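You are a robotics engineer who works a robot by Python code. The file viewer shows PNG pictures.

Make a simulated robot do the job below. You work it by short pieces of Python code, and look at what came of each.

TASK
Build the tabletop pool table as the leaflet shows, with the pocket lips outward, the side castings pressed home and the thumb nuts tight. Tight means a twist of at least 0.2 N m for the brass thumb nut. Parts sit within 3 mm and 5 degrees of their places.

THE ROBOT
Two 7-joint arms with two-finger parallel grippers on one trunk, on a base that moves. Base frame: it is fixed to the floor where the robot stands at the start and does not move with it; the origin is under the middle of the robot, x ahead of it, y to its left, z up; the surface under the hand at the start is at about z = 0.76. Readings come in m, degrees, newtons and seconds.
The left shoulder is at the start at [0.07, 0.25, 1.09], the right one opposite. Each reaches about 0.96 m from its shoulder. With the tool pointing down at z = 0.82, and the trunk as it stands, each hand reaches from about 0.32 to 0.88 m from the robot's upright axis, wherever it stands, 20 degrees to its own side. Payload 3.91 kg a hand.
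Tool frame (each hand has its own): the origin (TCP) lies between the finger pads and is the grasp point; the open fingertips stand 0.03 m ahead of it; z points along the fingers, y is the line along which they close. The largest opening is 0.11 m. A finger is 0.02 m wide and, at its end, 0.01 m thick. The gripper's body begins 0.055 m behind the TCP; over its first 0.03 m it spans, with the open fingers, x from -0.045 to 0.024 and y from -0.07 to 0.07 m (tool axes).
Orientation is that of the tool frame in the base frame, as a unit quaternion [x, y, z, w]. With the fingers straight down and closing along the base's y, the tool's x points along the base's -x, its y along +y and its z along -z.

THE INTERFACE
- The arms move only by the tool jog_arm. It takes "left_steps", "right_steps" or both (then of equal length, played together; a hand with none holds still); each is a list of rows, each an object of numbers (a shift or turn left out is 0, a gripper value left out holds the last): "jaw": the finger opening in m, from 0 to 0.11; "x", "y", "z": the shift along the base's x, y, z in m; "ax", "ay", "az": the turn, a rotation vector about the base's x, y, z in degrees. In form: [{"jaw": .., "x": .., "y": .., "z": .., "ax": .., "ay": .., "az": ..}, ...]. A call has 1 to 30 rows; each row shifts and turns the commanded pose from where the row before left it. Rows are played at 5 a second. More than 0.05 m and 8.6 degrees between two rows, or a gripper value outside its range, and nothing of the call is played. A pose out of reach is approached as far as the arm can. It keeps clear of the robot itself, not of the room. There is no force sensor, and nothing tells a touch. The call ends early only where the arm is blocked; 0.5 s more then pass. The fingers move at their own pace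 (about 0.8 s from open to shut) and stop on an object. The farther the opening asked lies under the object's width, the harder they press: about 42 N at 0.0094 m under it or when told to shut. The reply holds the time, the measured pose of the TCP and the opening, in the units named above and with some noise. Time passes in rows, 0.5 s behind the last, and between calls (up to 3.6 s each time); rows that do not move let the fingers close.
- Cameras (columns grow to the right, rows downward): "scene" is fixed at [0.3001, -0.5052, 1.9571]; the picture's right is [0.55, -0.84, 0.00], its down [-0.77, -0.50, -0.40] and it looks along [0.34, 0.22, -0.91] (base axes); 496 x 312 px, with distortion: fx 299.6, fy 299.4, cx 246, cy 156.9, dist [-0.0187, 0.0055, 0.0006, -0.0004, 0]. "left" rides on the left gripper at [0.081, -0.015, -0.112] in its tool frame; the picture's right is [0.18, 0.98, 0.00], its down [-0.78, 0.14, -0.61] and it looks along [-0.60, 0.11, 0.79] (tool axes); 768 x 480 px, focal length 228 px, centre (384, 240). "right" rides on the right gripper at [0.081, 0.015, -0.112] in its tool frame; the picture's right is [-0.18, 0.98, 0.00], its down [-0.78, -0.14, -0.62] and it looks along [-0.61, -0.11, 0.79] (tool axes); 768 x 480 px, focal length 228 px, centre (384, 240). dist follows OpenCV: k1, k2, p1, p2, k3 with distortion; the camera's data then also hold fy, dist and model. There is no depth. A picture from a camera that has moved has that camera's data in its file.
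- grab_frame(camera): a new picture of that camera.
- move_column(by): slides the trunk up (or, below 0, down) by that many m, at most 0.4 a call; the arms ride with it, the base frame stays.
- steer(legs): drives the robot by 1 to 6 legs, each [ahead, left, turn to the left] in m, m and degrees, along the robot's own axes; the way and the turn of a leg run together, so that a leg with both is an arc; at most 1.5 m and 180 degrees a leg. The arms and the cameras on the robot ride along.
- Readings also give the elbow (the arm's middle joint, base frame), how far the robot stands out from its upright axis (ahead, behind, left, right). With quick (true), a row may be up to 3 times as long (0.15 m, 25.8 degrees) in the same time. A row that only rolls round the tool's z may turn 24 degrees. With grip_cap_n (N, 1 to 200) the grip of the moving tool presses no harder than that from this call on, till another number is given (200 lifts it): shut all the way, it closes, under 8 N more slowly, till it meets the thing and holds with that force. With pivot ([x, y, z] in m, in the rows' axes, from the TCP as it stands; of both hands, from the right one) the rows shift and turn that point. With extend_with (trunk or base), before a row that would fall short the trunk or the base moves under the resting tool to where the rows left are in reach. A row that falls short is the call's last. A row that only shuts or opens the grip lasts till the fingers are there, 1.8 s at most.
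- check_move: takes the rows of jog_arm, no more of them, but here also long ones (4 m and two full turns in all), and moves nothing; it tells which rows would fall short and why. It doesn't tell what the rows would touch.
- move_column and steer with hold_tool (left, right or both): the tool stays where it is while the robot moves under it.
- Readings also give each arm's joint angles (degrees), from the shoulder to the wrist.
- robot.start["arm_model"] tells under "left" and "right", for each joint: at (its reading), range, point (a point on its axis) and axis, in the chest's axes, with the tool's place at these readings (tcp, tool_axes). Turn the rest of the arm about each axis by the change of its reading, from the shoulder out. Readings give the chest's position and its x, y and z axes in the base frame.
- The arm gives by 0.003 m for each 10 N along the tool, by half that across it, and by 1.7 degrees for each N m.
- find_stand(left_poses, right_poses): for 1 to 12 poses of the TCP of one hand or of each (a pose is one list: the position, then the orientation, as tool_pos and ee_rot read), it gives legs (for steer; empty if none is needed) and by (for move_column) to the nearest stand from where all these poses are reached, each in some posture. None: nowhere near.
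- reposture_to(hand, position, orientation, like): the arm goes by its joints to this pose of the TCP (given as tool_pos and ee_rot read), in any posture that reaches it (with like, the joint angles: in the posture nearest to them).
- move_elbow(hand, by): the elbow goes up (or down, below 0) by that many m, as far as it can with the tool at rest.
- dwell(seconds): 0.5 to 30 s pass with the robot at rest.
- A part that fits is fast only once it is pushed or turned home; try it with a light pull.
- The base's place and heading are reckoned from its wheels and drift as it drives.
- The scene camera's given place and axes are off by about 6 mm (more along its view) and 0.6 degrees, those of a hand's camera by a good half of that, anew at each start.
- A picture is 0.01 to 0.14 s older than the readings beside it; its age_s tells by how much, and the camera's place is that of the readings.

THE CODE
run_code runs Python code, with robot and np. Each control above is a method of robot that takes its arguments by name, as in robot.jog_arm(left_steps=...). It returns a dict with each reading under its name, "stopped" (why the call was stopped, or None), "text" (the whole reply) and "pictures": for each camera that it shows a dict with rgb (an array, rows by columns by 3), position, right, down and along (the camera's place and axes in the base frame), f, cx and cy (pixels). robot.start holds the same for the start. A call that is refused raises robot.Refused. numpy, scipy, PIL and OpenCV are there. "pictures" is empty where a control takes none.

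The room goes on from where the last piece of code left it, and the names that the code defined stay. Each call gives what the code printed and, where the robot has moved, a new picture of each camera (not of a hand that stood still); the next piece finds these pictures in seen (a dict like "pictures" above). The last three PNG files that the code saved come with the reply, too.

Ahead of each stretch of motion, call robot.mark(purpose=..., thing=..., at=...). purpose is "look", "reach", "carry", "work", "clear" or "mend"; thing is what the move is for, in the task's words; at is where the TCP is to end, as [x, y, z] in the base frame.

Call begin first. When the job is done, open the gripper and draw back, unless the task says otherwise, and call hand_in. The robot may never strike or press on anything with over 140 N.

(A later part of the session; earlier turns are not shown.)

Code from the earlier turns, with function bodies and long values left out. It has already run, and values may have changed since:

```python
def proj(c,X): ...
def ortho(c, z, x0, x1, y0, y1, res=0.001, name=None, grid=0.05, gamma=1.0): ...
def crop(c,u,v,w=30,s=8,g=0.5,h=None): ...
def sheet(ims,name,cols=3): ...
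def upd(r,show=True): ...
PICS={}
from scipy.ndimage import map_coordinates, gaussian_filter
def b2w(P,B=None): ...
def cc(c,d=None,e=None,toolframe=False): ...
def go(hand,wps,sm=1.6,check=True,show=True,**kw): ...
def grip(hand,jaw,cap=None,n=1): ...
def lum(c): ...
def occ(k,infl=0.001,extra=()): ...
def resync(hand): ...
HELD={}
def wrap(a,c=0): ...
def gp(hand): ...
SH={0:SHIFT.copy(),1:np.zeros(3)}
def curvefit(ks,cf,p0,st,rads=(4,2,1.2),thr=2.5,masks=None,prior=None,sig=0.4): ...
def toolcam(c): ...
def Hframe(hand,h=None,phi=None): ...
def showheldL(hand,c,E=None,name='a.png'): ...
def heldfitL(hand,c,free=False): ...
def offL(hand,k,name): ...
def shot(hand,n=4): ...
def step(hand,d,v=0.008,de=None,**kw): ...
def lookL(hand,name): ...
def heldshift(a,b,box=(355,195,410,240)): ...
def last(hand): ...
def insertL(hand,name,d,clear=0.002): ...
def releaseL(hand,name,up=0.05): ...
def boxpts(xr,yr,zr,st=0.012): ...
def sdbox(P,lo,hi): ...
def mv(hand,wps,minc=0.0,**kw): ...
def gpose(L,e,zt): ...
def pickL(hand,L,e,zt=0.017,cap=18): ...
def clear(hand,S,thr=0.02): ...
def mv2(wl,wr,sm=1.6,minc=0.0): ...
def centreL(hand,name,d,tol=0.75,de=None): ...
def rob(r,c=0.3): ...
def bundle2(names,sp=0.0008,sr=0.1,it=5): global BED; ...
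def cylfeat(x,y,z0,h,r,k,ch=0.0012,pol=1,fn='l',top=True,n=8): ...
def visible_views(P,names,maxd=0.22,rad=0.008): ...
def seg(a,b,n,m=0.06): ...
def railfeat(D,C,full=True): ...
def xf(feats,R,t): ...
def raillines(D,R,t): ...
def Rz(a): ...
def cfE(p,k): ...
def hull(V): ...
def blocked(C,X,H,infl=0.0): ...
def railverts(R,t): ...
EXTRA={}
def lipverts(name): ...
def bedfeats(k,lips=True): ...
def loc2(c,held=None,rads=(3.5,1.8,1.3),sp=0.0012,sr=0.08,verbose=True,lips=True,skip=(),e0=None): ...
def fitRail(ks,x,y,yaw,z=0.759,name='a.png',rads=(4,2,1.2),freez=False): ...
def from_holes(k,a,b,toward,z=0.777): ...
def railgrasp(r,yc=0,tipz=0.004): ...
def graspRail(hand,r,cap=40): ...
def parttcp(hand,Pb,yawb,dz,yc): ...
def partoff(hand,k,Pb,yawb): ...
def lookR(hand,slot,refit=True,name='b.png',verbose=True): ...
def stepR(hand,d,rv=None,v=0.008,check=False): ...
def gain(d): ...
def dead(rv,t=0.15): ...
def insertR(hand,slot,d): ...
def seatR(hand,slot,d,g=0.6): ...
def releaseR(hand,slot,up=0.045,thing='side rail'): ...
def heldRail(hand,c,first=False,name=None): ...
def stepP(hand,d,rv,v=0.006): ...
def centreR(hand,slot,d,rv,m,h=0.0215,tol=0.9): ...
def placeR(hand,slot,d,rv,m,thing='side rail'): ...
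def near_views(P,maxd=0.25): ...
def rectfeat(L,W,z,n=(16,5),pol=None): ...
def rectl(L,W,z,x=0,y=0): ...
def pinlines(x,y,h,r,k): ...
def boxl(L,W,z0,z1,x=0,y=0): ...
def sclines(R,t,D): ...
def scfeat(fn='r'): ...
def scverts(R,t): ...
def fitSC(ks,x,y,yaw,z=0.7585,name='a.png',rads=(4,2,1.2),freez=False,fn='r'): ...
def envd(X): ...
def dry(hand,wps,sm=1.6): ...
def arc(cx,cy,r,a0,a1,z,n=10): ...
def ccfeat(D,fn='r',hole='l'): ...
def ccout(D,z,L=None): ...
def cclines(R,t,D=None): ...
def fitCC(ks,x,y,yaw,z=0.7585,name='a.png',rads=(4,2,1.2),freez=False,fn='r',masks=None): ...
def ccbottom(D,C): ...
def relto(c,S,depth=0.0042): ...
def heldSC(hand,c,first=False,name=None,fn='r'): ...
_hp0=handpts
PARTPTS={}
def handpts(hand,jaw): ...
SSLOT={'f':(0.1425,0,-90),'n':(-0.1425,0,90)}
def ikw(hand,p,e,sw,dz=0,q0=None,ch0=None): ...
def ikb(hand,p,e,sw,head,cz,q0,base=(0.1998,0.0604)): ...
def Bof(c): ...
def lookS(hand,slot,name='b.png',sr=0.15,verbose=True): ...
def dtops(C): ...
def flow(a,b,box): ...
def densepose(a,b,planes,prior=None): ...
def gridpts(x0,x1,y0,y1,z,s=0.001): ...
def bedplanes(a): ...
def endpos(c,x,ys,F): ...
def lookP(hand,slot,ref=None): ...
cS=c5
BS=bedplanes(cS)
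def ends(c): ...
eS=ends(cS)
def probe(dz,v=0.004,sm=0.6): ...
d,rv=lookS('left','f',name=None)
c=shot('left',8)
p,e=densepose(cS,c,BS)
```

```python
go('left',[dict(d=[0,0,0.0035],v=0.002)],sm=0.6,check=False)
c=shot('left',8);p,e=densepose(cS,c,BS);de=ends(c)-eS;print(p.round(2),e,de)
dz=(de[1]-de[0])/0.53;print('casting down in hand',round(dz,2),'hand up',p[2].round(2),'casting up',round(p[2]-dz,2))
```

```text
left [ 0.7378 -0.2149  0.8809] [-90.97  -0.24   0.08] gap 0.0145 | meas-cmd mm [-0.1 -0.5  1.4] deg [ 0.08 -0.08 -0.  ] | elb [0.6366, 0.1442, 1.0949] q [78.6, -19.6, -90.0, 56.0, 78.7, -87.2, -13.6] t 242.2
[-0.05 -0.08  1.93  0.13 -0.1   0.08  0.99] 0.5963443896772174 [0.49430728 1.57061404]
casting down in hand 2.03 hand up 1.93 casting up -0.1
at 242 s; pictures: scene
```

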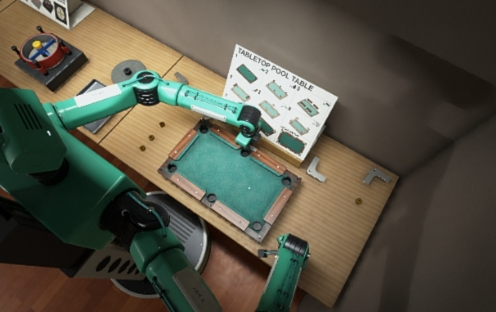

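```python
SCP={'f':(Rz(-90),np.array([0.1424,0,0]))}
EXTRA['scf']=dict(verts=[scverts(*SCP['f'])])
ks=[cc(PICS[n]) for n in('R50','R51','R12')]
ims=[ortho(k,0.779,0.78,0.92,-0.58,-0.44,0.0003,grid=0.02,gamma=0.8) for k in ks]
ks=[cc(PICS[n]) for n in('R19','R18','R32')]
ims+=[ortho(k,0.779,0.86,1.0,-0.81,-0.67,0.0003,grid=0.02,gamma=0.8) for k in ks]
sheet(ims,'a.png',3)
print([(n,PICS[n].get('stand')) for n in('R50','R51','R12','R19','R18','R32')],SH)
```

```text
[('R50', None), ('R51', None), ('R12', None), ('R19', None), ('R18', None), ('R32', None)] {0: array([0.00003847, 0.00045897, 0.0017599 ]), 1: array([-0.00031483, -0.00015504, -0.0006221 ])}
at 242 s; pictures: a.png
```

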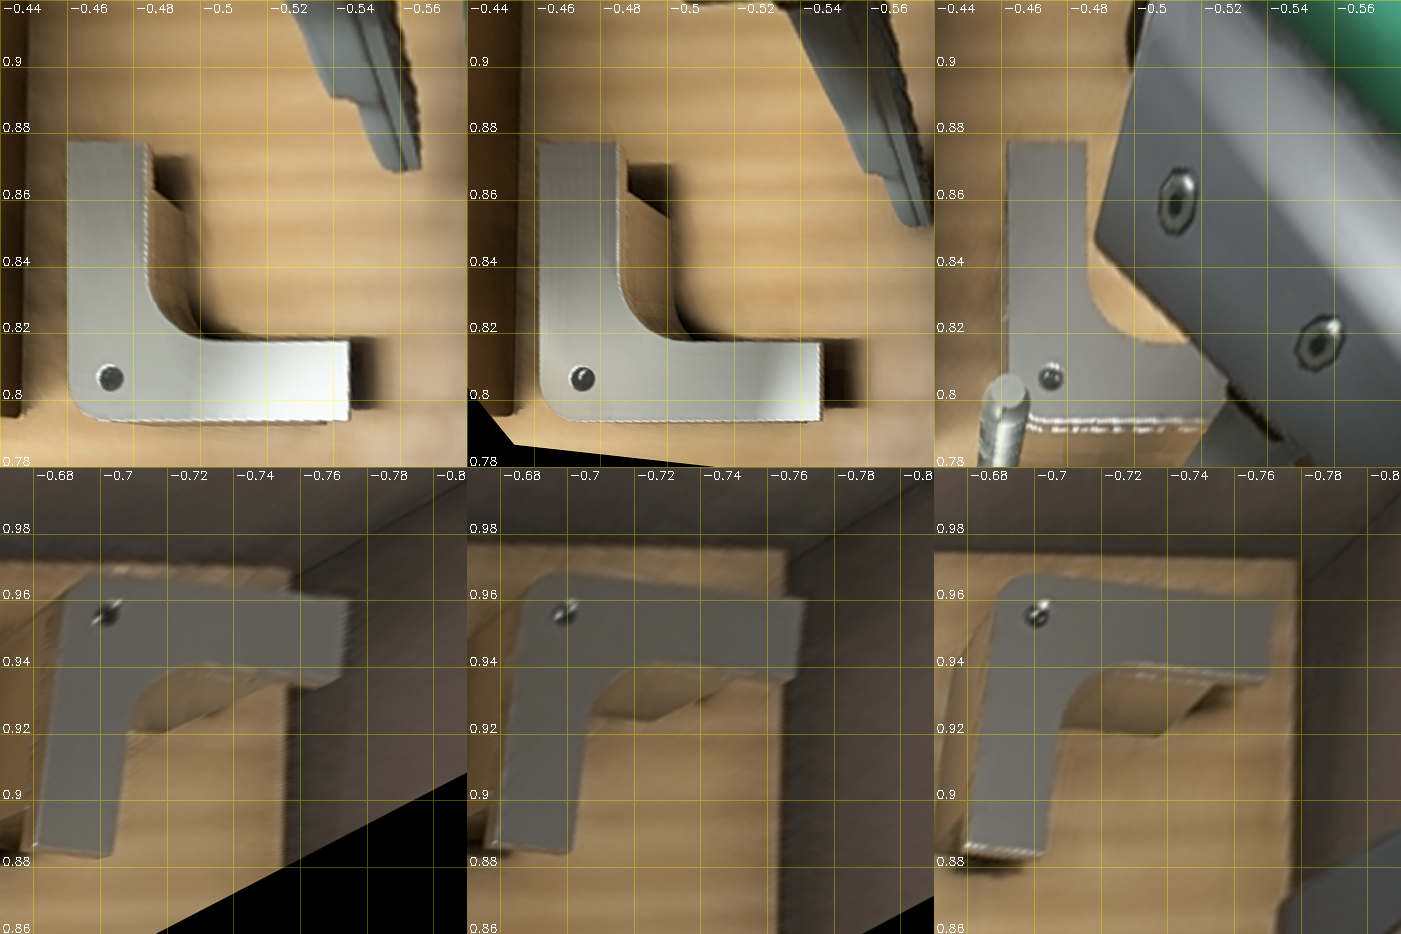

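```python
CC={}
CC['A']=np.array([0.848,0.049,0.7573,93.6]);CC['B']=np.array([0.8916,0.2491,0.7573,80.2])
CC['C']=fitCC([cc(PICS['R51'])],0.8068,-0.474,-90.3,name=None,freez=True,z=0.758);CC['D']=fitCC([cc(PICS['R32'])],0.9555,-0.7005,172.5,name=None,z=0.758)
QR=[60,60,-90,70,80,-70,20];QL=[70,0,-90,70,75,-85,0]
T={'right':[('nm',[0.4535,-0.207,0.878],[89,0,0],(1.32,1.35)),('C',[0.806,-0.518,0.808],[-90,0,0],(1.32,1.35)),('nrC',[0.498,-0.445,0.878],[-1,0,0],(1.32,1.35)),
 ('D',[0.899,-0.695,0.803],[-7.5,25,0],(1.1,1.14)),('frD',[0.729,-0.39,0.874],[-91,25,0],(1.1,1.14)),('nutR',[0.81,-0.70,0.794],[0,0,0],(1.14,)),('fr',[0.728,-0.45,0.885],[0,0,0],(1.14,)),('nr',[0.454,-0.444,0.885],[0,0,0],(1.14,1.25)),('nutL',[0.65,0.195,0.794],[30,0,0],(1.14,1.25)),('nutL2',[0.51,0.19,0.794],[30,0,0],(1.14,1.25))],
 'left':[('A',[0.845,0.093,0.808],[-86,0,0],(1.32,1.35)),('B',[0.899,0.292,0.808],[80,0,0],(1.32,1.35)),('nlB',[0.463,-0.014,0.878],[-91,0,0],(1.32,)),('fl',[0.738,0.024,0.885],[0,0,0],(1.14,1.32)),('nl',[0.464,0.03,0.885],[-60,0,0],(1.14,1.32)),('nut3',[0.51,0.19,0.794],[-30,0,0],(1.14,1.32))]}
for head in(5,10):
  for h in T:
    for nm,p,e,czs in T[h]:
        for cz in czs:
            q,ep,er,E,s=ikb(h,p,e,90,head,cz,QR if h=='right' else QL,(0.1983,0.058));print(head,h[0],nm,cz,[round(a) for a in q],ep,er,E,s)
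```

```text
corner casting [ 806.45 -474.22  -89.73  757.58] (0.2, 106)
corner casting [ 955.43 -700.64  173.28] (0.16, 113)
5 r nm 1.32 [7, 69, -62, 140, 34, -78, -14] 0.0 0.0 [0.352, -0.551, 1.162] 90
5 r nm 1.35 [6, 67, -64, 136, 31, -75, -14] 0.0 0.0 [0.35, -0.545, 1.179] 90
5 r C 1.32 [39, 58, -57, 58, 75, -66, 91] 0.0 0.0 [0.469, -0.504, 1.152] 90
5 r C 1.35 [38, 55, -58, 53, 75, -64, 89] 0.0 0.0 [0.477, -0.491, 1.166] 90
5 r nrC 1.32 [106, 109, -147, 121, 61, -58, 29] 3.0 0.3 [0.214, -0.578, 1.272] 111
5 r nrC 1.35 [96, 100, -147, 118, 60, -48, 36] 3.4 0.2 [0.27, -0.588, 1.328] 123
5 r D 1.1 [66, 66, -72, 41, 94, -57, -17] 0.0 0.0 [0.488, -0.53, 1.035] 90
5 r D 1.14 [62, 63, -68, 36, 94, -54, -20] 0.0 0.0 [0.496, -0.521, 1.055] 90
5 r frD 1.1 [75, 73, -82, 113, 66, -104, 134] 0.0 0.0 [0.452, -0.554, 1.071] 90
5 r frD 1.14 [66, 72, -76, 112, 62, -102, 134] 0.0 0.0 [0.452, -0.551, 1.088] 90
5 r nutR 1.14 [62, 64, -68, 35, 86, -78, -26] 0.0 0.0 [0.493, -0.524, 1.059] 90
5 r fr 1.14 [47, 83, -53, 102, 84, -86, 23] 0.0 0.0 [0.381, -0.577, 1.105] 90
5 r nr 1.14 [99, 127, -108, 139, 78, -87, 18] 0.0 0.0 [0.096, -0.537, 1.1] 90
5 r nr 1.25 [112, 129, -134, 132, 61, -80, 16] 0.0 0.0 [0.099, -0.524, 1.146] 90
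5 r nutL 1.14 [78, 5, -101, 95, 77, -79, 68] 0.0 0.0 [0.681, -0.167, 1.056] 90
5 r nutL 1.25 [70, 2, -108, 86, 70, -71, 65] 0.0 0.0 [0.663, -0.154, 1.109] 90
5 r nutL2 1.14 [78, 0, -106, 112, 73, -80, 90] 0.0 0.0 [0.677, -0.133, 1.054] 90
5 r nutL2 1.25 [70, -2, -115, 103, 64, -72, 88] 0.0 0.0 [0.659, -0.127, 1.106] 90
5 l A 1.32 [65, 2, -101, 51, 77, -66, -37] 0.0 0.0 [0.609, 0.333, 1.152] 90
5 l A 1.35 [63, -1, -102, 45, 78, -64, -40] 0.0 0.0 [0.603, 0.317, 1.167] 90
5 l B 1.32 [64, 16, -93, 44, 79, -66, 107] 0.0 0.0 [0.59, 0.427, 1.152] 90
5 l B 1.35 [62, 12, -93, 38, 80, -63, 104] 0.0 0.0 [0.589, 0.406, 1.167] 90
5 l nlB 1.32 [71, -3, -119, 112, 61, -74, 29] 0.0 0.0 [0.622, 0.301, 1.181] 90
5 l fl 1.14 [85, 8, -94, 90, 85, -86, 78] 0.0 0.0 [0.639, 0.38, 1.105] 90
5 l fl 1.32 [72, 5, -103, 79, 74, -73, 74] 0.0 0.0 [0.622, 0.357, 1.19] 90
5 l nl 1.14 [85, 4, -99, 130, 80, -86, 62] 0.0 0.0 [0.643, 0.353, 1.102] 90
5 l nl 1.32 [71, 3, -119, 118, 58, -75, 59] 0.0 0.0 [0.621, 0.349, 1.182] 90
5 l nut3 1.14 [74, 35, -107, 136, 63, -82, 69] 0.0 0.0 [0.55, 0.553, 1.045] 90
5 l nut3 1.32 [59, 32, -116, 116, 44, -69, 65] 0.0 0.0 [0.524, 0.529, 1.132] 90
10 r nm 1.32 [-20, 67, -36, 142, 30, -78, -17] 0.0 0.0 [0.334, -0.546, 1.16] 90
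10 r nm 1.35 [-19, 65, -40, 138, 28, -76, -18] 0.0 0.0 [0.332, -0.539, 1.177] 90
10 r C 1.32 [26, 63, -44, 62, 74, -66, 91] 0.0 0.0 [0.469, -0.506, 1.151] 90
10 r C 1.35 [26, 60, -45, 57, 74, -64, 89] 0.0 0.0 [0.477, -0.494, 1.166] 90
10 r nrC 1.32 [120, 132, -146, 122, 55, -75, 15] 0.0 0.0 [0.151, -0.517, 1.177] 90
10 r nrC 1.35 [100, 112, -147, 118, 59, -52, 30] 5.3 0.4 [0.24, -0.572, 1.31] 118
10 r D 1.1 [54, 74, -60, 45, 93, -57, -16] 0.0 0.0 [0.486, -0.533, 1.035] 90
10 r D 1.14 [50, 71, -56, 41, 93, -54, -19] 0.0 0.0 [0.495, -0.525, 1.054] 90
10 r frD 1.1 [62, 81, -68, 116, 66, -104, 134] 0.0 0.0 [0.452, -0.554, 1.07] 90
10 r frD 1.14 [48, 79, -58, 115, 62, -102, 134] 0.0 0.0 [0.452, -0.551, 1.088] 90
10 r nutR 1.14 [50, 72, -56, 40, 86, -78, -25] 0.0 0.0 [0.49, -0.529, 1.059] 90
10 r fr 1.14 [140, 95, -147, 105, 85, -84, 23] 0.2 0.0 [0.38, -0.573, 1.114] 92
10 r nr 1.14 [97, 137, -106, 139, 78, -87, 13] 0.0 0.0 [0.09, -0.511, 1.1] 90
10 r nr 1.25 [108, 138, -130, 132, 61, -80, 12] 0.0 0.0 [0.095, -0.5, 1.146] 90
10 r nutL 1.14 [78, 10, -101, 100, 76, -80, 71] 0.0 0.0 [0.702, -0.165, 1.056] 90
10 r nutL 1.25 [70, 8, -107, 90, 69, -72, 69] 0.0 0.0 [0.685, -0.152, 1.108] 90
10 r nutL2 1.14 [78, 4, -106, 115, 72, -80, 94] 0.0 0.0 [0.698, -0.121, 1.053] 90
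10 r nutL2 1.25 [70, 3, -115, 106, 62, -72, 92] 0.0 0.0 [0.679, -0.117, 1.105] 90
10 l A 1.32 [65, -7, -103, 42, 80, -66, -42] 0.0 0.0 [0.588, 0.311, 1.152] 90
10 l A 1.35 [62, -10, -104, 35, 81, -63, -46] 0.0 0.0 [0.579, 0.289, 1.167] 90
10 l B 1.32 [65, 6, -95, 34, 82, -66, 101] 0.0 0.0 [0.579, 0.396, 1.153] 90
10 l B 1.35 [63, 1, -96, 24, 84, -63, 96] 0.0 0.0 [0.578, 0.363, 1.167] 90
10 l nlB 1.32 [70, -7, -119, 110, 62, -74, 25] 0.0 0.0 [0.6, 0.311, 1.181] 90
10 l fl 1.14 [85, 2, -94, 86, 86, -86, 74] 0.0 0.0 [0.618, 0.373, 1.106] 90
10 l fl 1.32 [72, -2, -104, 74, 75, -73, 70] 0.0 0.0 [0.602, 0.348, 1.191] 90
10 l nl 1.14 [85, 0, -99, 128, 81, -86, 58] 0.0 0.0 [0.62, 0.365, 1.102] 90
10 l nl 1.32 [71, 0, -118, 116, 60, -74, 55] 0.0 0.0 [0.598, 0.358, 1.183] 90
10 l nut3 1.14 [76, 30, -107, 132, 65, -82, 66] 0.0 0.0 [0.531, 0.555, 1.047] 90
10 l nut3 1.32 [60, 27, -117, 113, 47, -68, 62] 0.0 0.0 [0.506, 0.529, 1.134] 90
at 242 s; pictures: none, as the robot has not moved
```

```python
robot.mark(purpose='clear',thing='side casting',at=[0.738,-0.215,1.055])
grip('left',0.044,cap=42);PARTPTS['left']=None
c=shot('left',8);p,e=densepose(cS,c,BS);de=ends(c)-eS;dz=(de[1]-de[0])/0.53;print('casting up',round(p[2]-dz,2),e)
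r=upd(robot.move_column(by=0.175),False);print(r['stopped'])
robot.mark(purpose='carry',thing='side casting',at=[0.4535,-0.207,0.88])
r=upd(robot.steer(legs=[[0,0,6.4]]))
cl=shot('left',6);cr=shot('right',6)
for h,c in(('left',cl),('right',cr)): loc2(c,[scverts(HELD[h]['R'],HELD[h]['t'])] if h=='right' else None,rads=(6,3,1.8,1.3),sp=0.003,sr=0.3)
heldSC('right',cr)
```

```text
left [ 0.7396 -0.2146  0.8812] [-90.97  -0.32  -0.  ] gap 0.0436 | meas-cmd mm [ 1.7 -0.2  1.7] deg [ 0.16 -0.   -0.  ] | elb [0.6342, 0.1485, 1.096] q [78.6, -19.6, -90.0, 55.8, 78.8, -87.3, -13.7] t 242.7
casting up 0.11 1.332512096917843
None
left [ 0.7627 -0.1564  1.0555] [-84.73  -0.56   0.27] gap 0.0436 q [79.0, -19.7, -91.1, 55.9, 79.7, -86.4, -13.5] elb [0.6269, 0.19, 1.2768]
right [ 0.5194 -0.5259  1.0238] [-35.53   0.14  -0.07] gap 0.0139 q [47.6, 112.8, -84.0, 119.3, 86.9, -53.0, 48.8] elb [0.2255, -0.565, 1.4396]
t 246.7 chest [0.2036, 0.0546, 1.3451] base [0.2011, 0.0613, 4.8] out [0.6, 0.29, 0.321, 0.695]
loc 377 [-0.28  0.05  0.03] [0.5  1.32 0.88] sd [0.42 0.3  0.59] mad 0.30 
loc 302 [-0.03 -0.02  0.09] [-0.74  0.63  0.32] sd [0.46 0.28 0.66] mad 0.25 
casting in hand [ 0.99 -0.25 47.15] change [ 0.35  0.27  0.07  0.01  0.12 -0.31] (0.14, 31)
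at 247 s; pictures: scene, right, left
```

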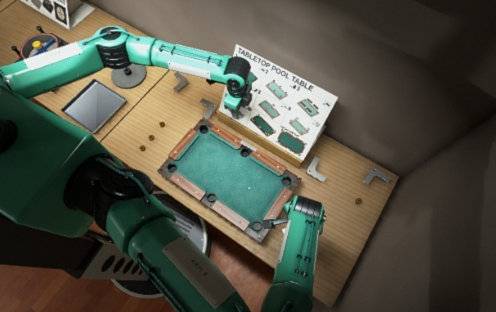

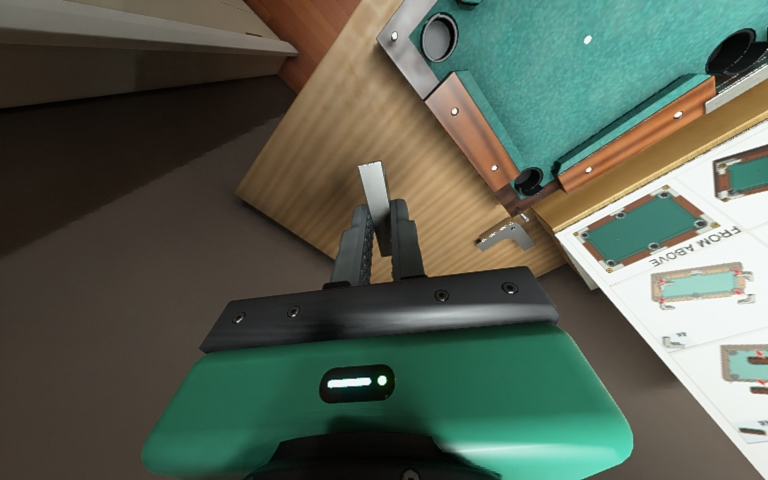

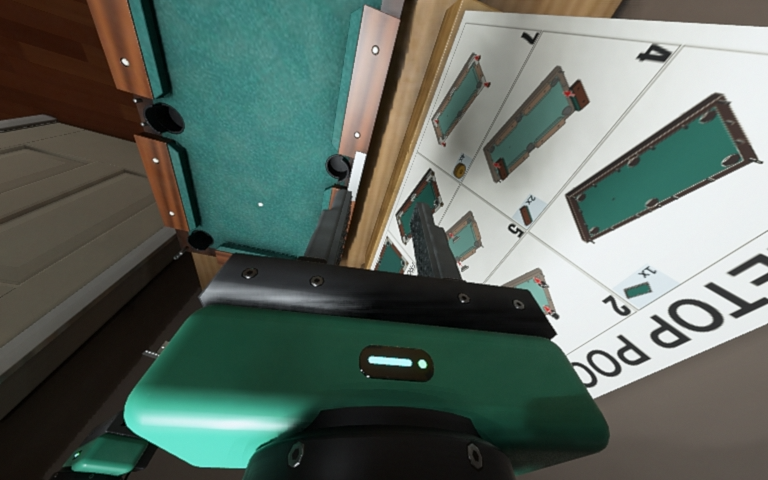

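```python
def handpts(hand,jaw):
    P=_hp0(hand,jaw);P['tip']=P['tip']+[0,0,0.003]
    if PARTPTS.get(hand) is not None: H=HELD[hand];P['part']=H['R'].apply(PARTPTS[hand])+H['t']
    return P
HR=HELD['right'];HR['t']=np.array([0.0008,-0.00045,0.0471]);HR['anchor']=(HR['R'],HR['t'].copy())
def ccgrasp(S,leg,side,s=0.044,depth=0.0043,tip=0.0328):
    """leg 0: local x, 1: local y; side 'h' camera over the hole, 't' over the leg's end"""
    R=Rz(S[3]);loc=np.array([s,-0.001,0.021+tip-depth]) if leg==0 else np.array([-0.001,s,0.021+tip-depth])
    return R.apply(loc)+S[:3],wrap(S[3]+90*leg+(180 if side=='t' else 0),0)
pA,yA=ccgrasp(CC['A'],0,'t');print(pA,yA)
p,e=parttcp('right',SSLOT['n'][:2],90,0.027,89);print(p,e)
wr=[dict(p=[0.50,-0.40,0.965],e=[25,0,0],w=12),dict(p=p+[0.002,-0.03,0.014],e=e,w=12),dict(p=p,v=0.014)]
wl=[dict(p=[0.80,0.09,0.96],e=[yA,0,0]),dict(p=pA+[0,0,0.045],v=0.03)]
dry('left',wl);rows,S=dry('right',wr);print(max(np.linalg.norm([r['ax'],r['ay'],r['az']]) for r in rows))
```

```text
[0.84623524 0.09297597 0.8068    ] -86.39999999999998
[ 0.45314007 -0.20620023  0.90212806] [88.82 -0.05  0.  ]
clear: {} of 14
13 every row is in reach
clear: {'elbow-door': (20.3, 5), 'part-rail': (9.2, 15)} of 16
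15 every row is in reach
11.46525103000722
at 247 s; pictures: scene
```

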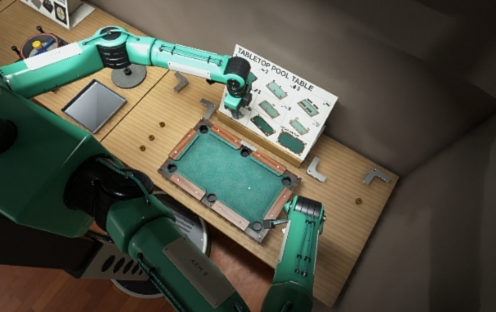

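```python
wr=[dict(p=[0.50,-0.40,0.965],e=[25,0,0]),dict(p=p+[0.002,-0.03,0.014],e=e),dict(p=p,v=0.014)]
robot.mark(purpose='carry',thing='side casting',at=list(p))
mv2(wl,wr)
d,rv=lookS('right','n')
cl=shot('left',6);a=fitCC([cc(cl)],*CC['A'][[0,1,3]],z=0.7573,freez=True,rads=(6,3,1.5))
```

```text
clear: {} of 14
clear: {'elbow-door': (20.1, 6), 'part-rail': (9.2, 20)} of 21
left [0.8473 0.0944 0.8516] [-86.35  -0.01  -0.32] gap 0.0436 | meas-cmd mm [ 1.1  1.4 -0.2] deg [-0.01  0.32  0.05] | elb [0.6137, 0.3512, 1.1785] q [65.8, 3.8, -97.2, 54.8, 74.6, -69.5, -35.7] t 251.1
right [ 0.4525 -0.2047  0.9025] [88.7   0.08  0.08] gap 0.0139 | meas-cmd mm [-0.6  1.5  0.4] deg [ 0.13  0.08 -0.12] | elb [0.4054, -0.5498, 1.2214] q [33.7, 71.0, -92.1, 140.6, 33.3, -72.4, -4.4] t 251.1
casting in hand [ 0.98 -0.59 47.15] change [ 0.18 -0.14  0.05 -0.   -0.   -0.06] (0.11, 19)
loc 196 [0.32 0.01 0.03] [ 0.05 -1.03  0.22] sd [0.1  0.17 0.38] mad 0.29 
casting-slot [-0.66  0.84 27.59] rot [ 0.45  0.08 -0.09] tcp-cmd [-0.6  1.5  0.4]
corner casting [846.63  48.14  93.26 755.93] (0.27, 90)
at 251 s; pictures: scene, right, left, b.png, a.png
```

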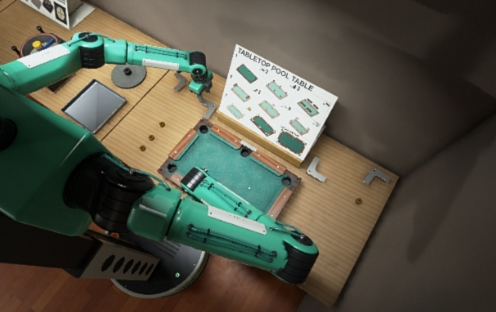

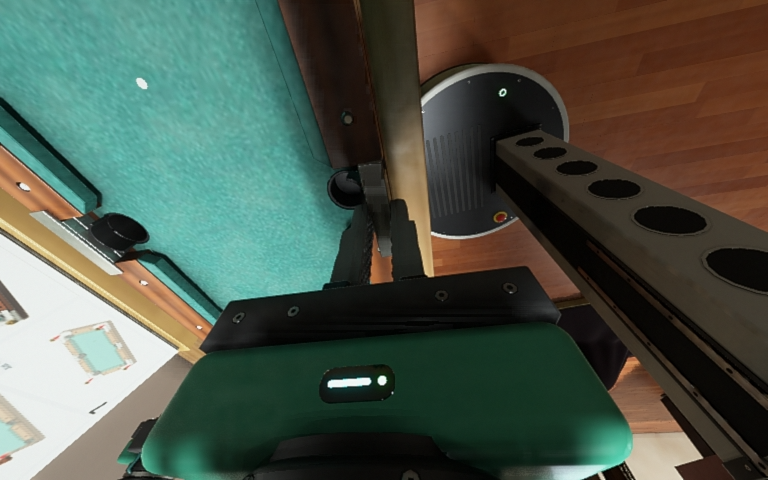

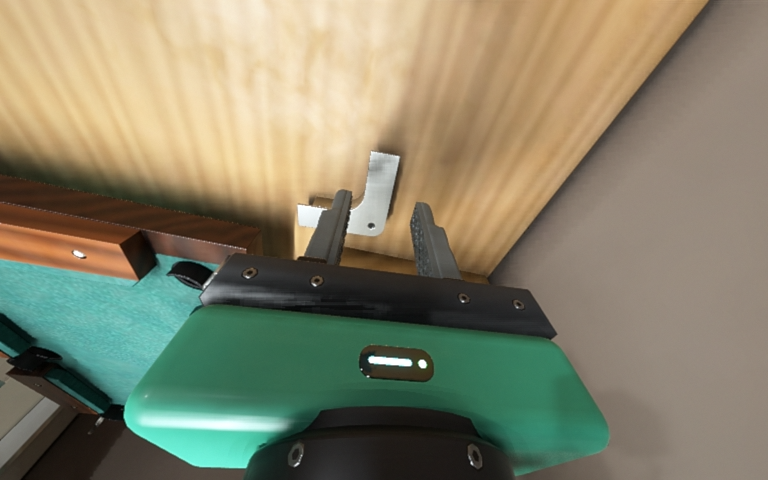

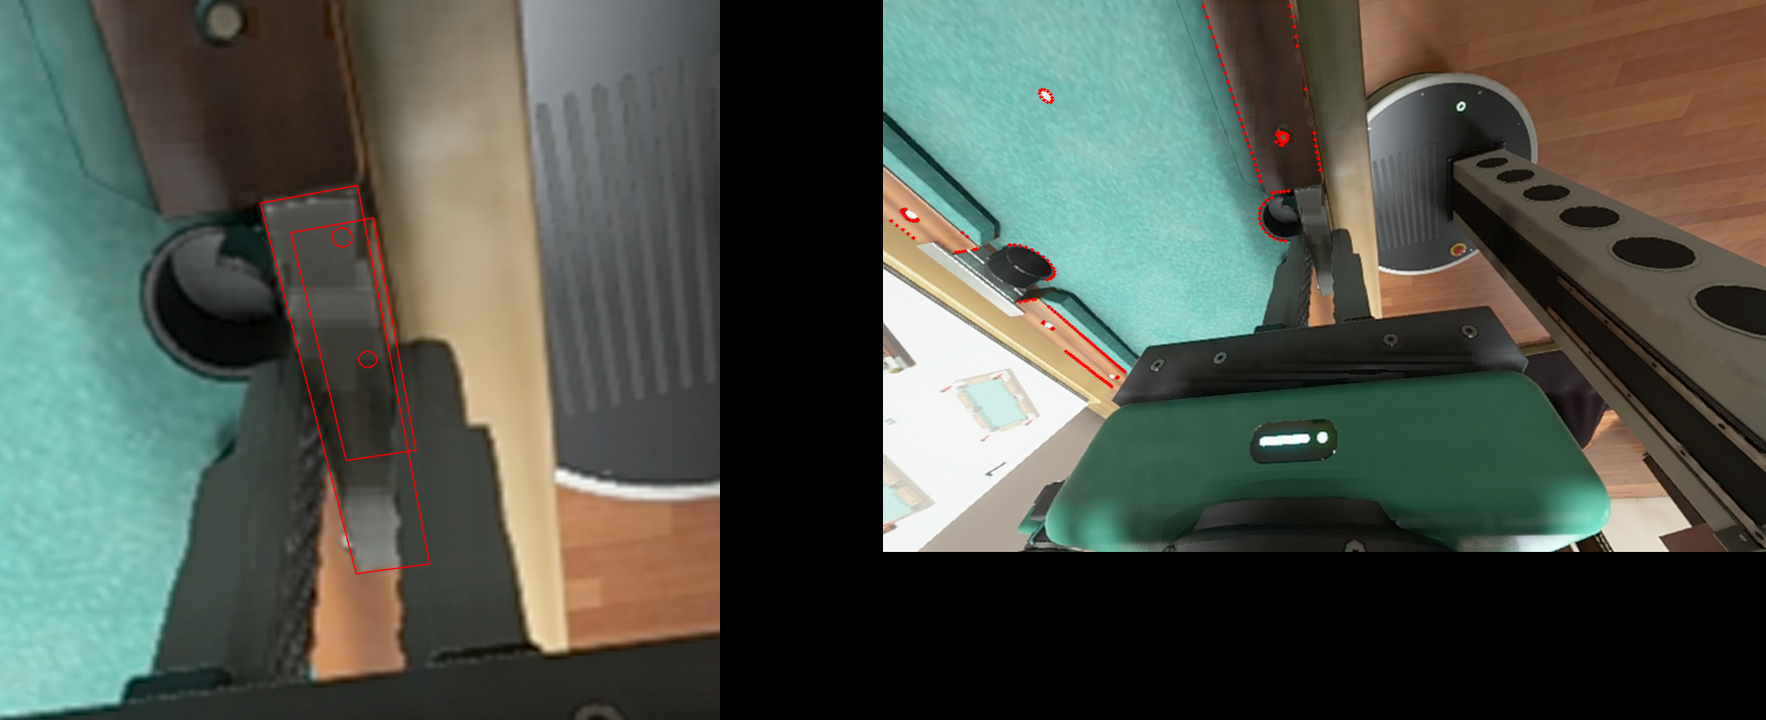

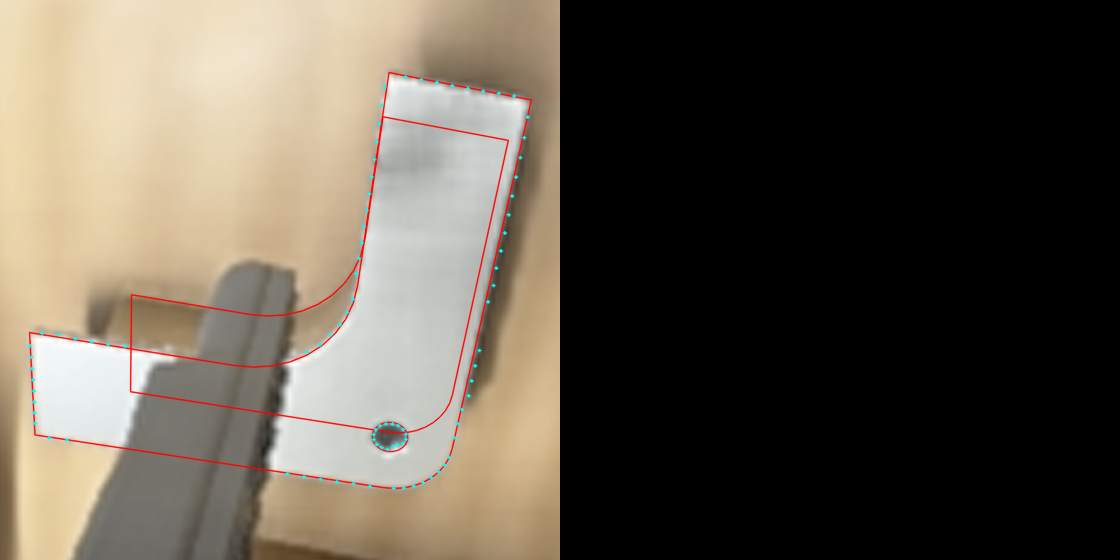

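```python
resync('right')
go('right',[dict(d=[-0.7*d[0],-0.7*d[1],-0.005],v=0.005),dict(d=[0,0,0.0115+0.005-d[2]],v=0.005)],sm=1.0,check=True)
d,rv=lookS('right','n')
c=last('right')
for sr in(0.08,0.4):
    k=loc2(c,[scverts(HR['R'],HR['t'])],verbose=2,sr=sr);print([(a*s).round(2) for a,s in zip(partoff('right',k,(-0.1425,0),90),(1e3,1))])
k=loc2(c,[scverts(HR['R'],HR['t'])],verbose=False,sr=0.15)
```

```text
right [ 0.4539 -0.2057  0.8878] [88.7   0.08  0.08] gap 0.0139 | meas-cmd mm [ 0.9 -0.4  1.4] deg [0. 0. 0.] | elb [0.4059, -0.5469, 1.2165] q [32.8, 70.2, -92.5, 138.6, 32.3, -71.0, -4.6] t 252.4
casting in hand [ 1.47 -0.54 47.14] change [ 0.67 -0.09  0.04 -0.    0.02 -0.26] (0.15, 20)
loc 190 [ 0.31 -0.09 -0.04] [-0.33 -0.98  0.92] sd [0.09 0.17 0.3 ] mad 0.33 
casting-slot [ 0.44 -0.12 13.58] rot [ 0.44 -0.02 -0.15] tcp-cmd [ 0.9 -0.4  1.4]
loc 182 [-0.   -0.1   0.01] [-0.6  -0.87  1.58] sd [0.09 0.16 0.28] mad 0.29 {'cloth': (20, 0.31), 'spot': (6, 0.88), 'fr': (18, 0.29), 'nr': (50, 0.25), 'fl': (64, 0.29), 'dtops': (24, 0.32)}
[array([ 0.18, -0.26, 14.25]), array([ 0.13, -0.03, -0.11])]
loc 185 [ 0.44 -0.05  0.01] [-0.31 -1.24  1.  ] sd [0.09 0.19 0.33] mad 0.27 {'cloth': (26, 0.29), 'spot': (12, 0.25), 'fr': (13, 0.08), 'nr': (47, 0.29), 'fl': (65, 0.33), 'dtops': (22, 0.25)}
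[array([ 0.42, -0.27, 13.66]), array([ 0.57,  0.03, -0.11])]
at 252 s; pictures: scene, right, b.png
```

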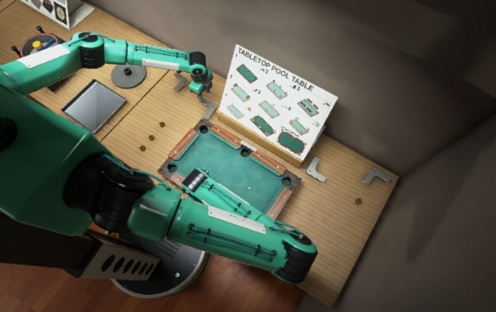

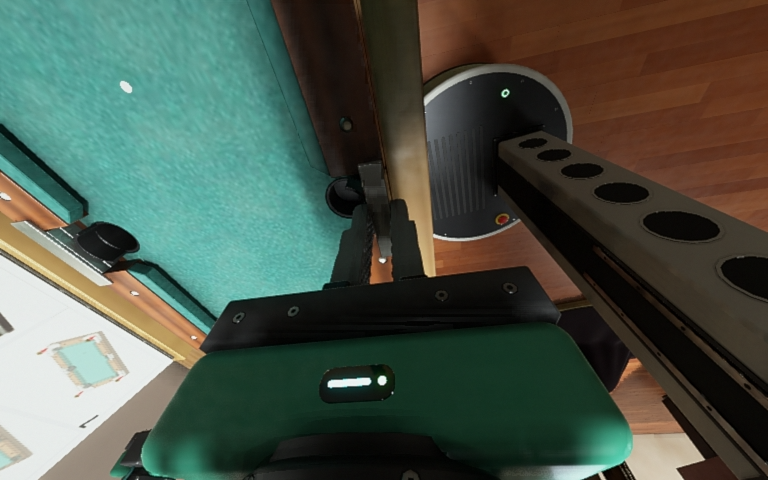

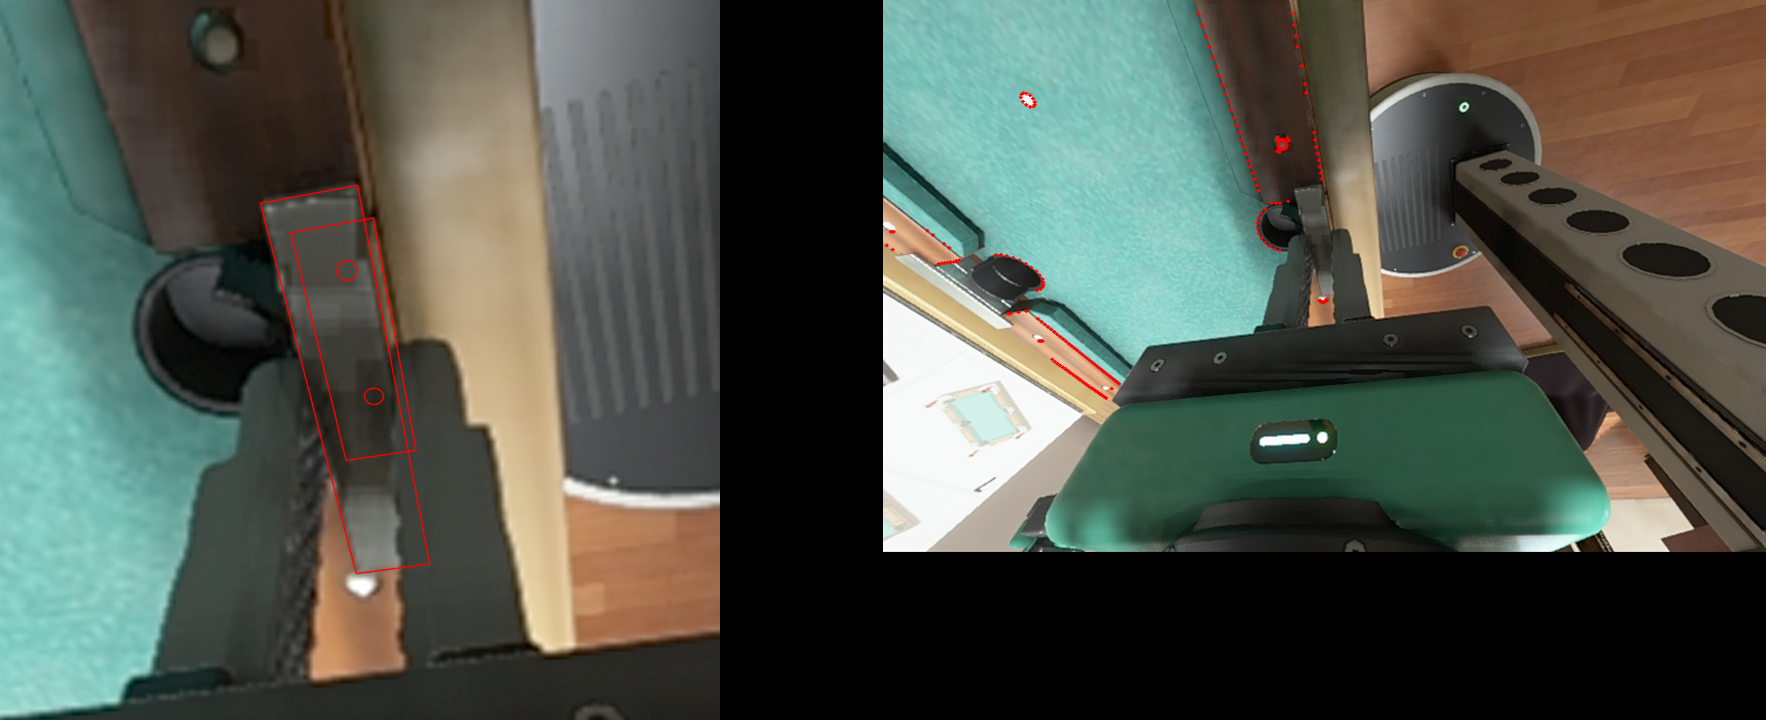

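```python
robot.mark(purpose='work',thing='side casting',at=[0.4535,-0.2060,0.877])
resync('right')
go('right',[dict(d=[-0.0002,0.0001,-0.0098],v=0.004)],sm=1.0,check=False)
d,rv=lookS('right','n')
```

```text
right [ 0.4537 -0.2055  0.8779] [88.7   0.08  0.08] gap 0.0139 | meas-cmd mm [ 0.   0.1 -0.1] deg [0. 0. 0.] | elb [0.4061, -0.5442, 1.2134] q [32.1, 69.4, -92.7, 137.3, 31.5, -70.3, -4.5] t 253.5
casting in hand [ 0.96 -0.62 47.08] change [ 0.16 -0.17 -0.02 -0.    0.01 -0.16] (0.13, 18)
loc 195 [ 0.25 -0.04 -0.03] [-0.35 -0.64  1.22] sd [0.09 0.15 0.24] mad 0.27 
casting-slot [0.18 0.37 3.99] rot [ 0.39  0.03 -0.14] tcp-cmd [ 0.   0.1 -0.1]
at 254 s; pictures: scene, right, b.png
```

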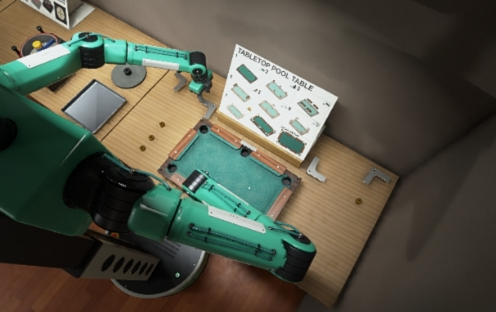

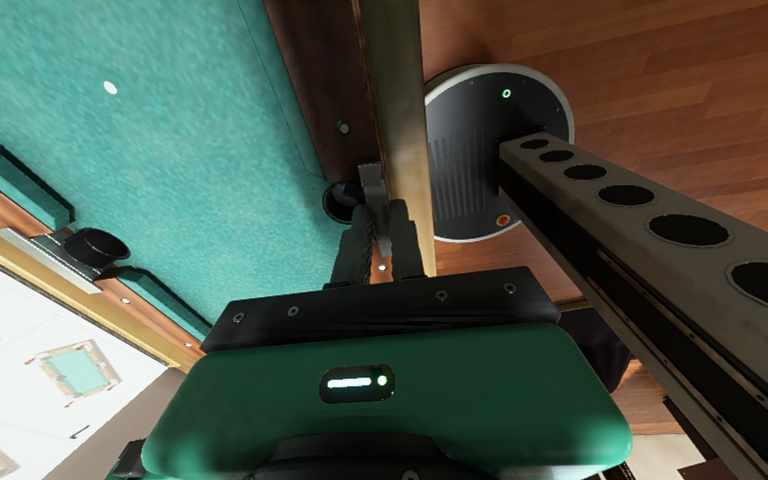

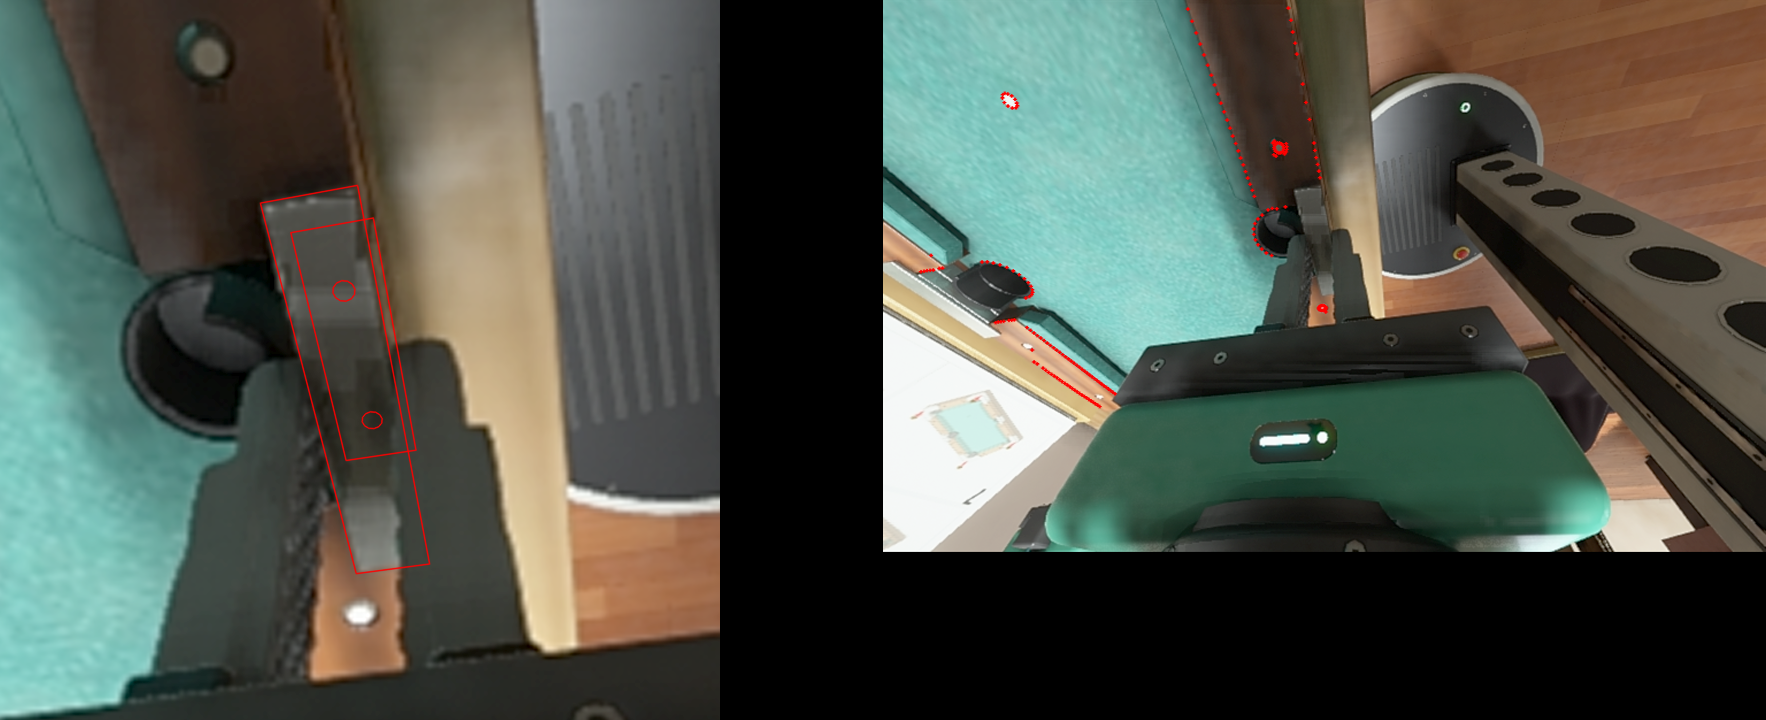

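```python
r0=last('right');kR=toolcam(r0)
def endsR(c):
    global k
    k=kR;out=[]
    for x,ys,m in((0.040,np.linspace(-0.005,0.004,21),1),(-0.035,np.linspace(-0.005,-0.001,9),1)):
        F=lum(c) if m==0 else c['rgb'][...,0].astype(float)-c['rgb'][...,2]
        s,pr=endpos(c,x,ys,F);g=abs(gaussian_filter(pr,3,order=1));g[:20]=0;g[-20:]=0;w=np.maximum(g-0.5*g.max(),0);out.append(float((w*s).sum()/w.sum()*1e3))
    return np.array(out)
def bedplanesR(a):
    k=cc(a);p,R=k['tp'];P=np.concatenate([gridpts(-0.085,0.092,-0.12,0.12,0,0.0012),gridpts(-0.149,-0.112,-0.1,-0.045,0.018,0.0006),gridpts(-0.149,-0.112,0.045,0.1,0.018,0.0005),gridpts(0.112,0.149,-0.17,0.17,0.018,0.001)])
    W=b2w(P,Bof(a));uv=proj(k,W);ok=(uv[:,0]>6)&(uv[:,1]>6)&(uv[:,0]<760)&(uv[:,1]<470);W=W[ok];uv=uv[ok];M=occ(k,0.003);ok=M[uv[:,1].astype(int),uv[:,0].astype(int)]==0
    return [R.inv().apply(W[ok]-p)]
BR=bedplanesR(r0);e0R=endsR(r0)
def stateR(tag):
    c=shot('right',8);p,e=densepose(r0,c,BR);de=endsR(c)-e0R;dz=(de[1]-de[0])/0.53;dz2=(de[1]-p[0])/0.85
    print(tag,'hand',p[:3].round(2),p[3:6].round(2),'e %.2f'%e,'ends',de.round(2),'casting height %.2f / %.2f'%(4.0+p[2]-dz,4.0+p[2]-dz2),'gap',c['gap']);return c,p
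grip('right',0.0185,cap=42);r1,p1=stateR('eased')
grip('right',0.0);r2,p2=stateR('gripped')
sheet([crop(cc(c),378,212,62,4,0.5) for c in(r0,r1,r2)],'b.png',3)
```

```text
right [ 0.4542 -0.2054  0.878 ] [88.7   0.08  0.24] gap 0.0181 | meas-cmd mm [0.5 0.2 0. ] deg [0.   0.16 0.  ] | elb [0.4061, -0.5442, 1.2134] q [32.2, 69.5, -92.7, 137.2, 31.7, -70.3, -4.6] t 254.1
eased hand [0.09 0.45 0.18] [0.06 0.06 0.03] e 1.25 ends [1.08 3.06] casting height 0.44 / 0.69 gap 0.0181
right [ 0.4537 -0.2053  0.8784] [88.7   0.08  0.08] gap 0.0139 | meas-cmd mm [0.  0.3 0.4] deg [0. 0. 0.] | elb [0.4061, -0.5442, 1.2134] q [32.1, 69.5, -92.7, 137.4, 31.5, -70.3, -4.5] t 255.1
gripped hand [ 0.26 -0.04  0.65] [0.01 0.06 0.02] e 0.96 ends [0.88 3.18] casting height 0.31 / 1.21 gap 0.0139
at 255 s; pictures: scene, b.png
```

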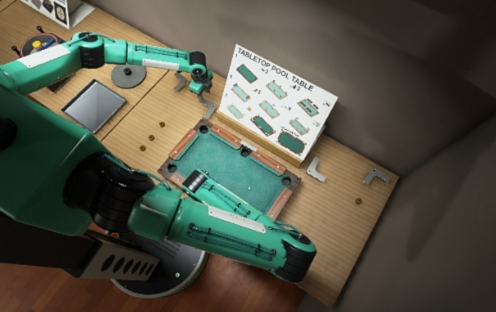

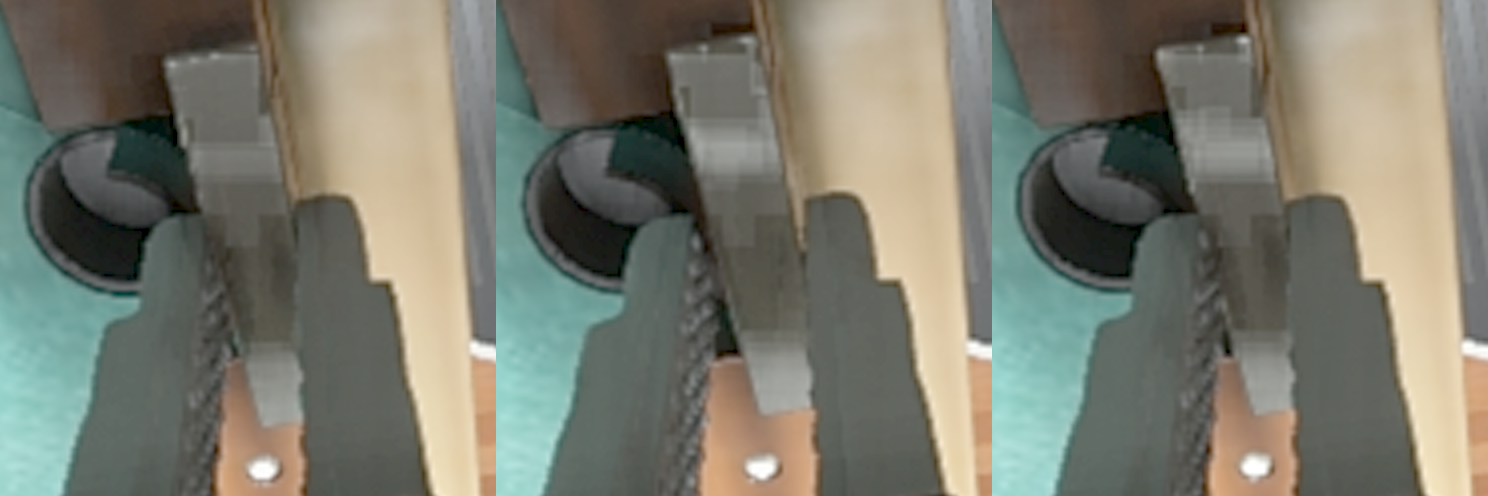

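```python
go('right',[dict(d=[0,0,-0.0108],v=0.004)],sm=1.0,check=False)
r3,p3=stateR('pressed');print('travel',(p3[2]-p2[2]).round(2))
```

```text
right [ 0.4527 -0.2048  0.8749] [88.7   0.   -0.32] gap 0.014 | meas-cmd mm [-1.   0.8  7.7] deg [-0.09 -0.4   0.  ] | elb [0.4052, -0.5445, 1.2087] q [31.7, 69.2, -92.7, 136.8, 30.7, -70.0, -4.4] t 256.2
pressed hand [ 0.32  0.1  -2.87] [-0.37 -0.04  0.08] e 1.49 ends [0.63 1.61] casting height -0.72 / -0.39 gap 0.014
travel -3.53
at 256 s; pictures: scene, right
```

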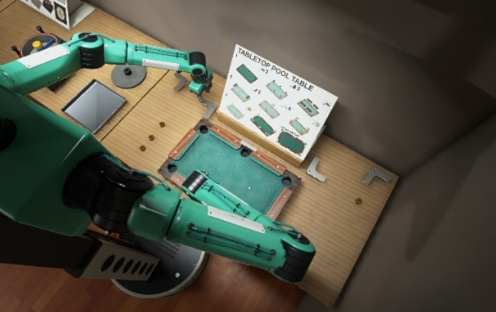

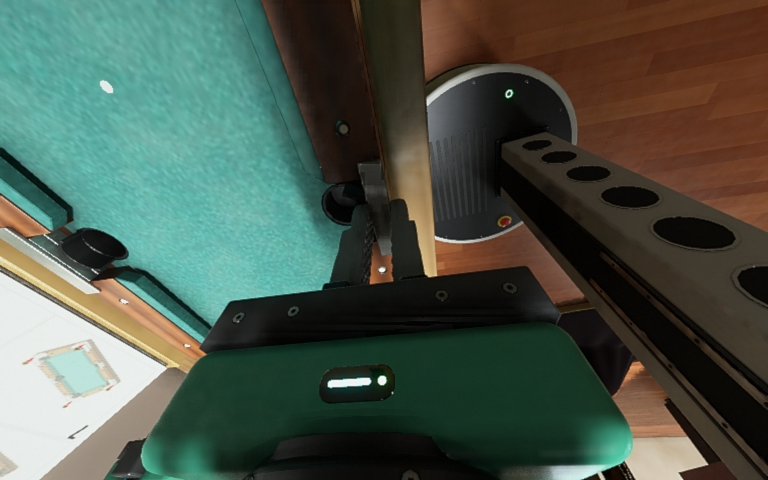

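```python
go('right',[dict(d=[0,0,0.0058],v=0.005)],sm=0.8,check=False)
grip('right',0.0,cap=1.5,n=2);r4,p4=stateR('slack')
go('right',[dict(d=[0,0,0.0045],v=0.002)],sm=0.6,check=False);r5,p5=stateR('pulled')
sheet([crop(cc(c),378,212,62,4,0.5) for c in(r3,r4,r5)],'b.png',3)
```

```text
right [ 0.4527 -0.2049  0.8749] [88.7   0.16 -0.16] gap 0.0139 | meas-cmd mm [-1.   0.7  1.9] deg [ 0.08 -0.24  0.  ] | elb [0.4052, -0.5445, 1.2087] q [31.7, 69.3, -92.7, 136.9, 30.8, -70.1, -4.4] t 256.7
right [ 0.4527 -0.2048  0.8744] [88.87  0.   -0.16] gap 0.0148 | meas-cmd mm [-1.   0.8  1.4] deg [-0.08 -0.24  0.17] | elb [0.4056, -0.5435, 1.2089] q [31.7, 69.1, -92.7, 136.8, 30.9, -70.2, -4.4] t 257.4
slack hand [ 0.3   0.12 -3.51] [-0.29 -0.05  0.12] e 1.57 ends [-0.68  1.18] casting height -3.01 / -0.54 gap 0.0148
right [ 0.4528 -0.205   0.8747] [88.87  0.16 -0.16] gap 0.0149 | meas-cmd mm [-0.9  0.6 -2.8] deg [ 0.08 -0.24  0.17] | elb [0.4065, -0.5427, 1.2092] q [31.6, 69.3, -92.7, 136.9, 30.8, -70.0, -4.5] t 258.1
pulled hand [ 0.21  0.07 -3.29] [-0.23  0.05  0.12] e 1.59 ends [-0.07  1.27] casting height -1.83 / -0.54 gap 0.0149
at 258 s; pictures: scene, b.png
```

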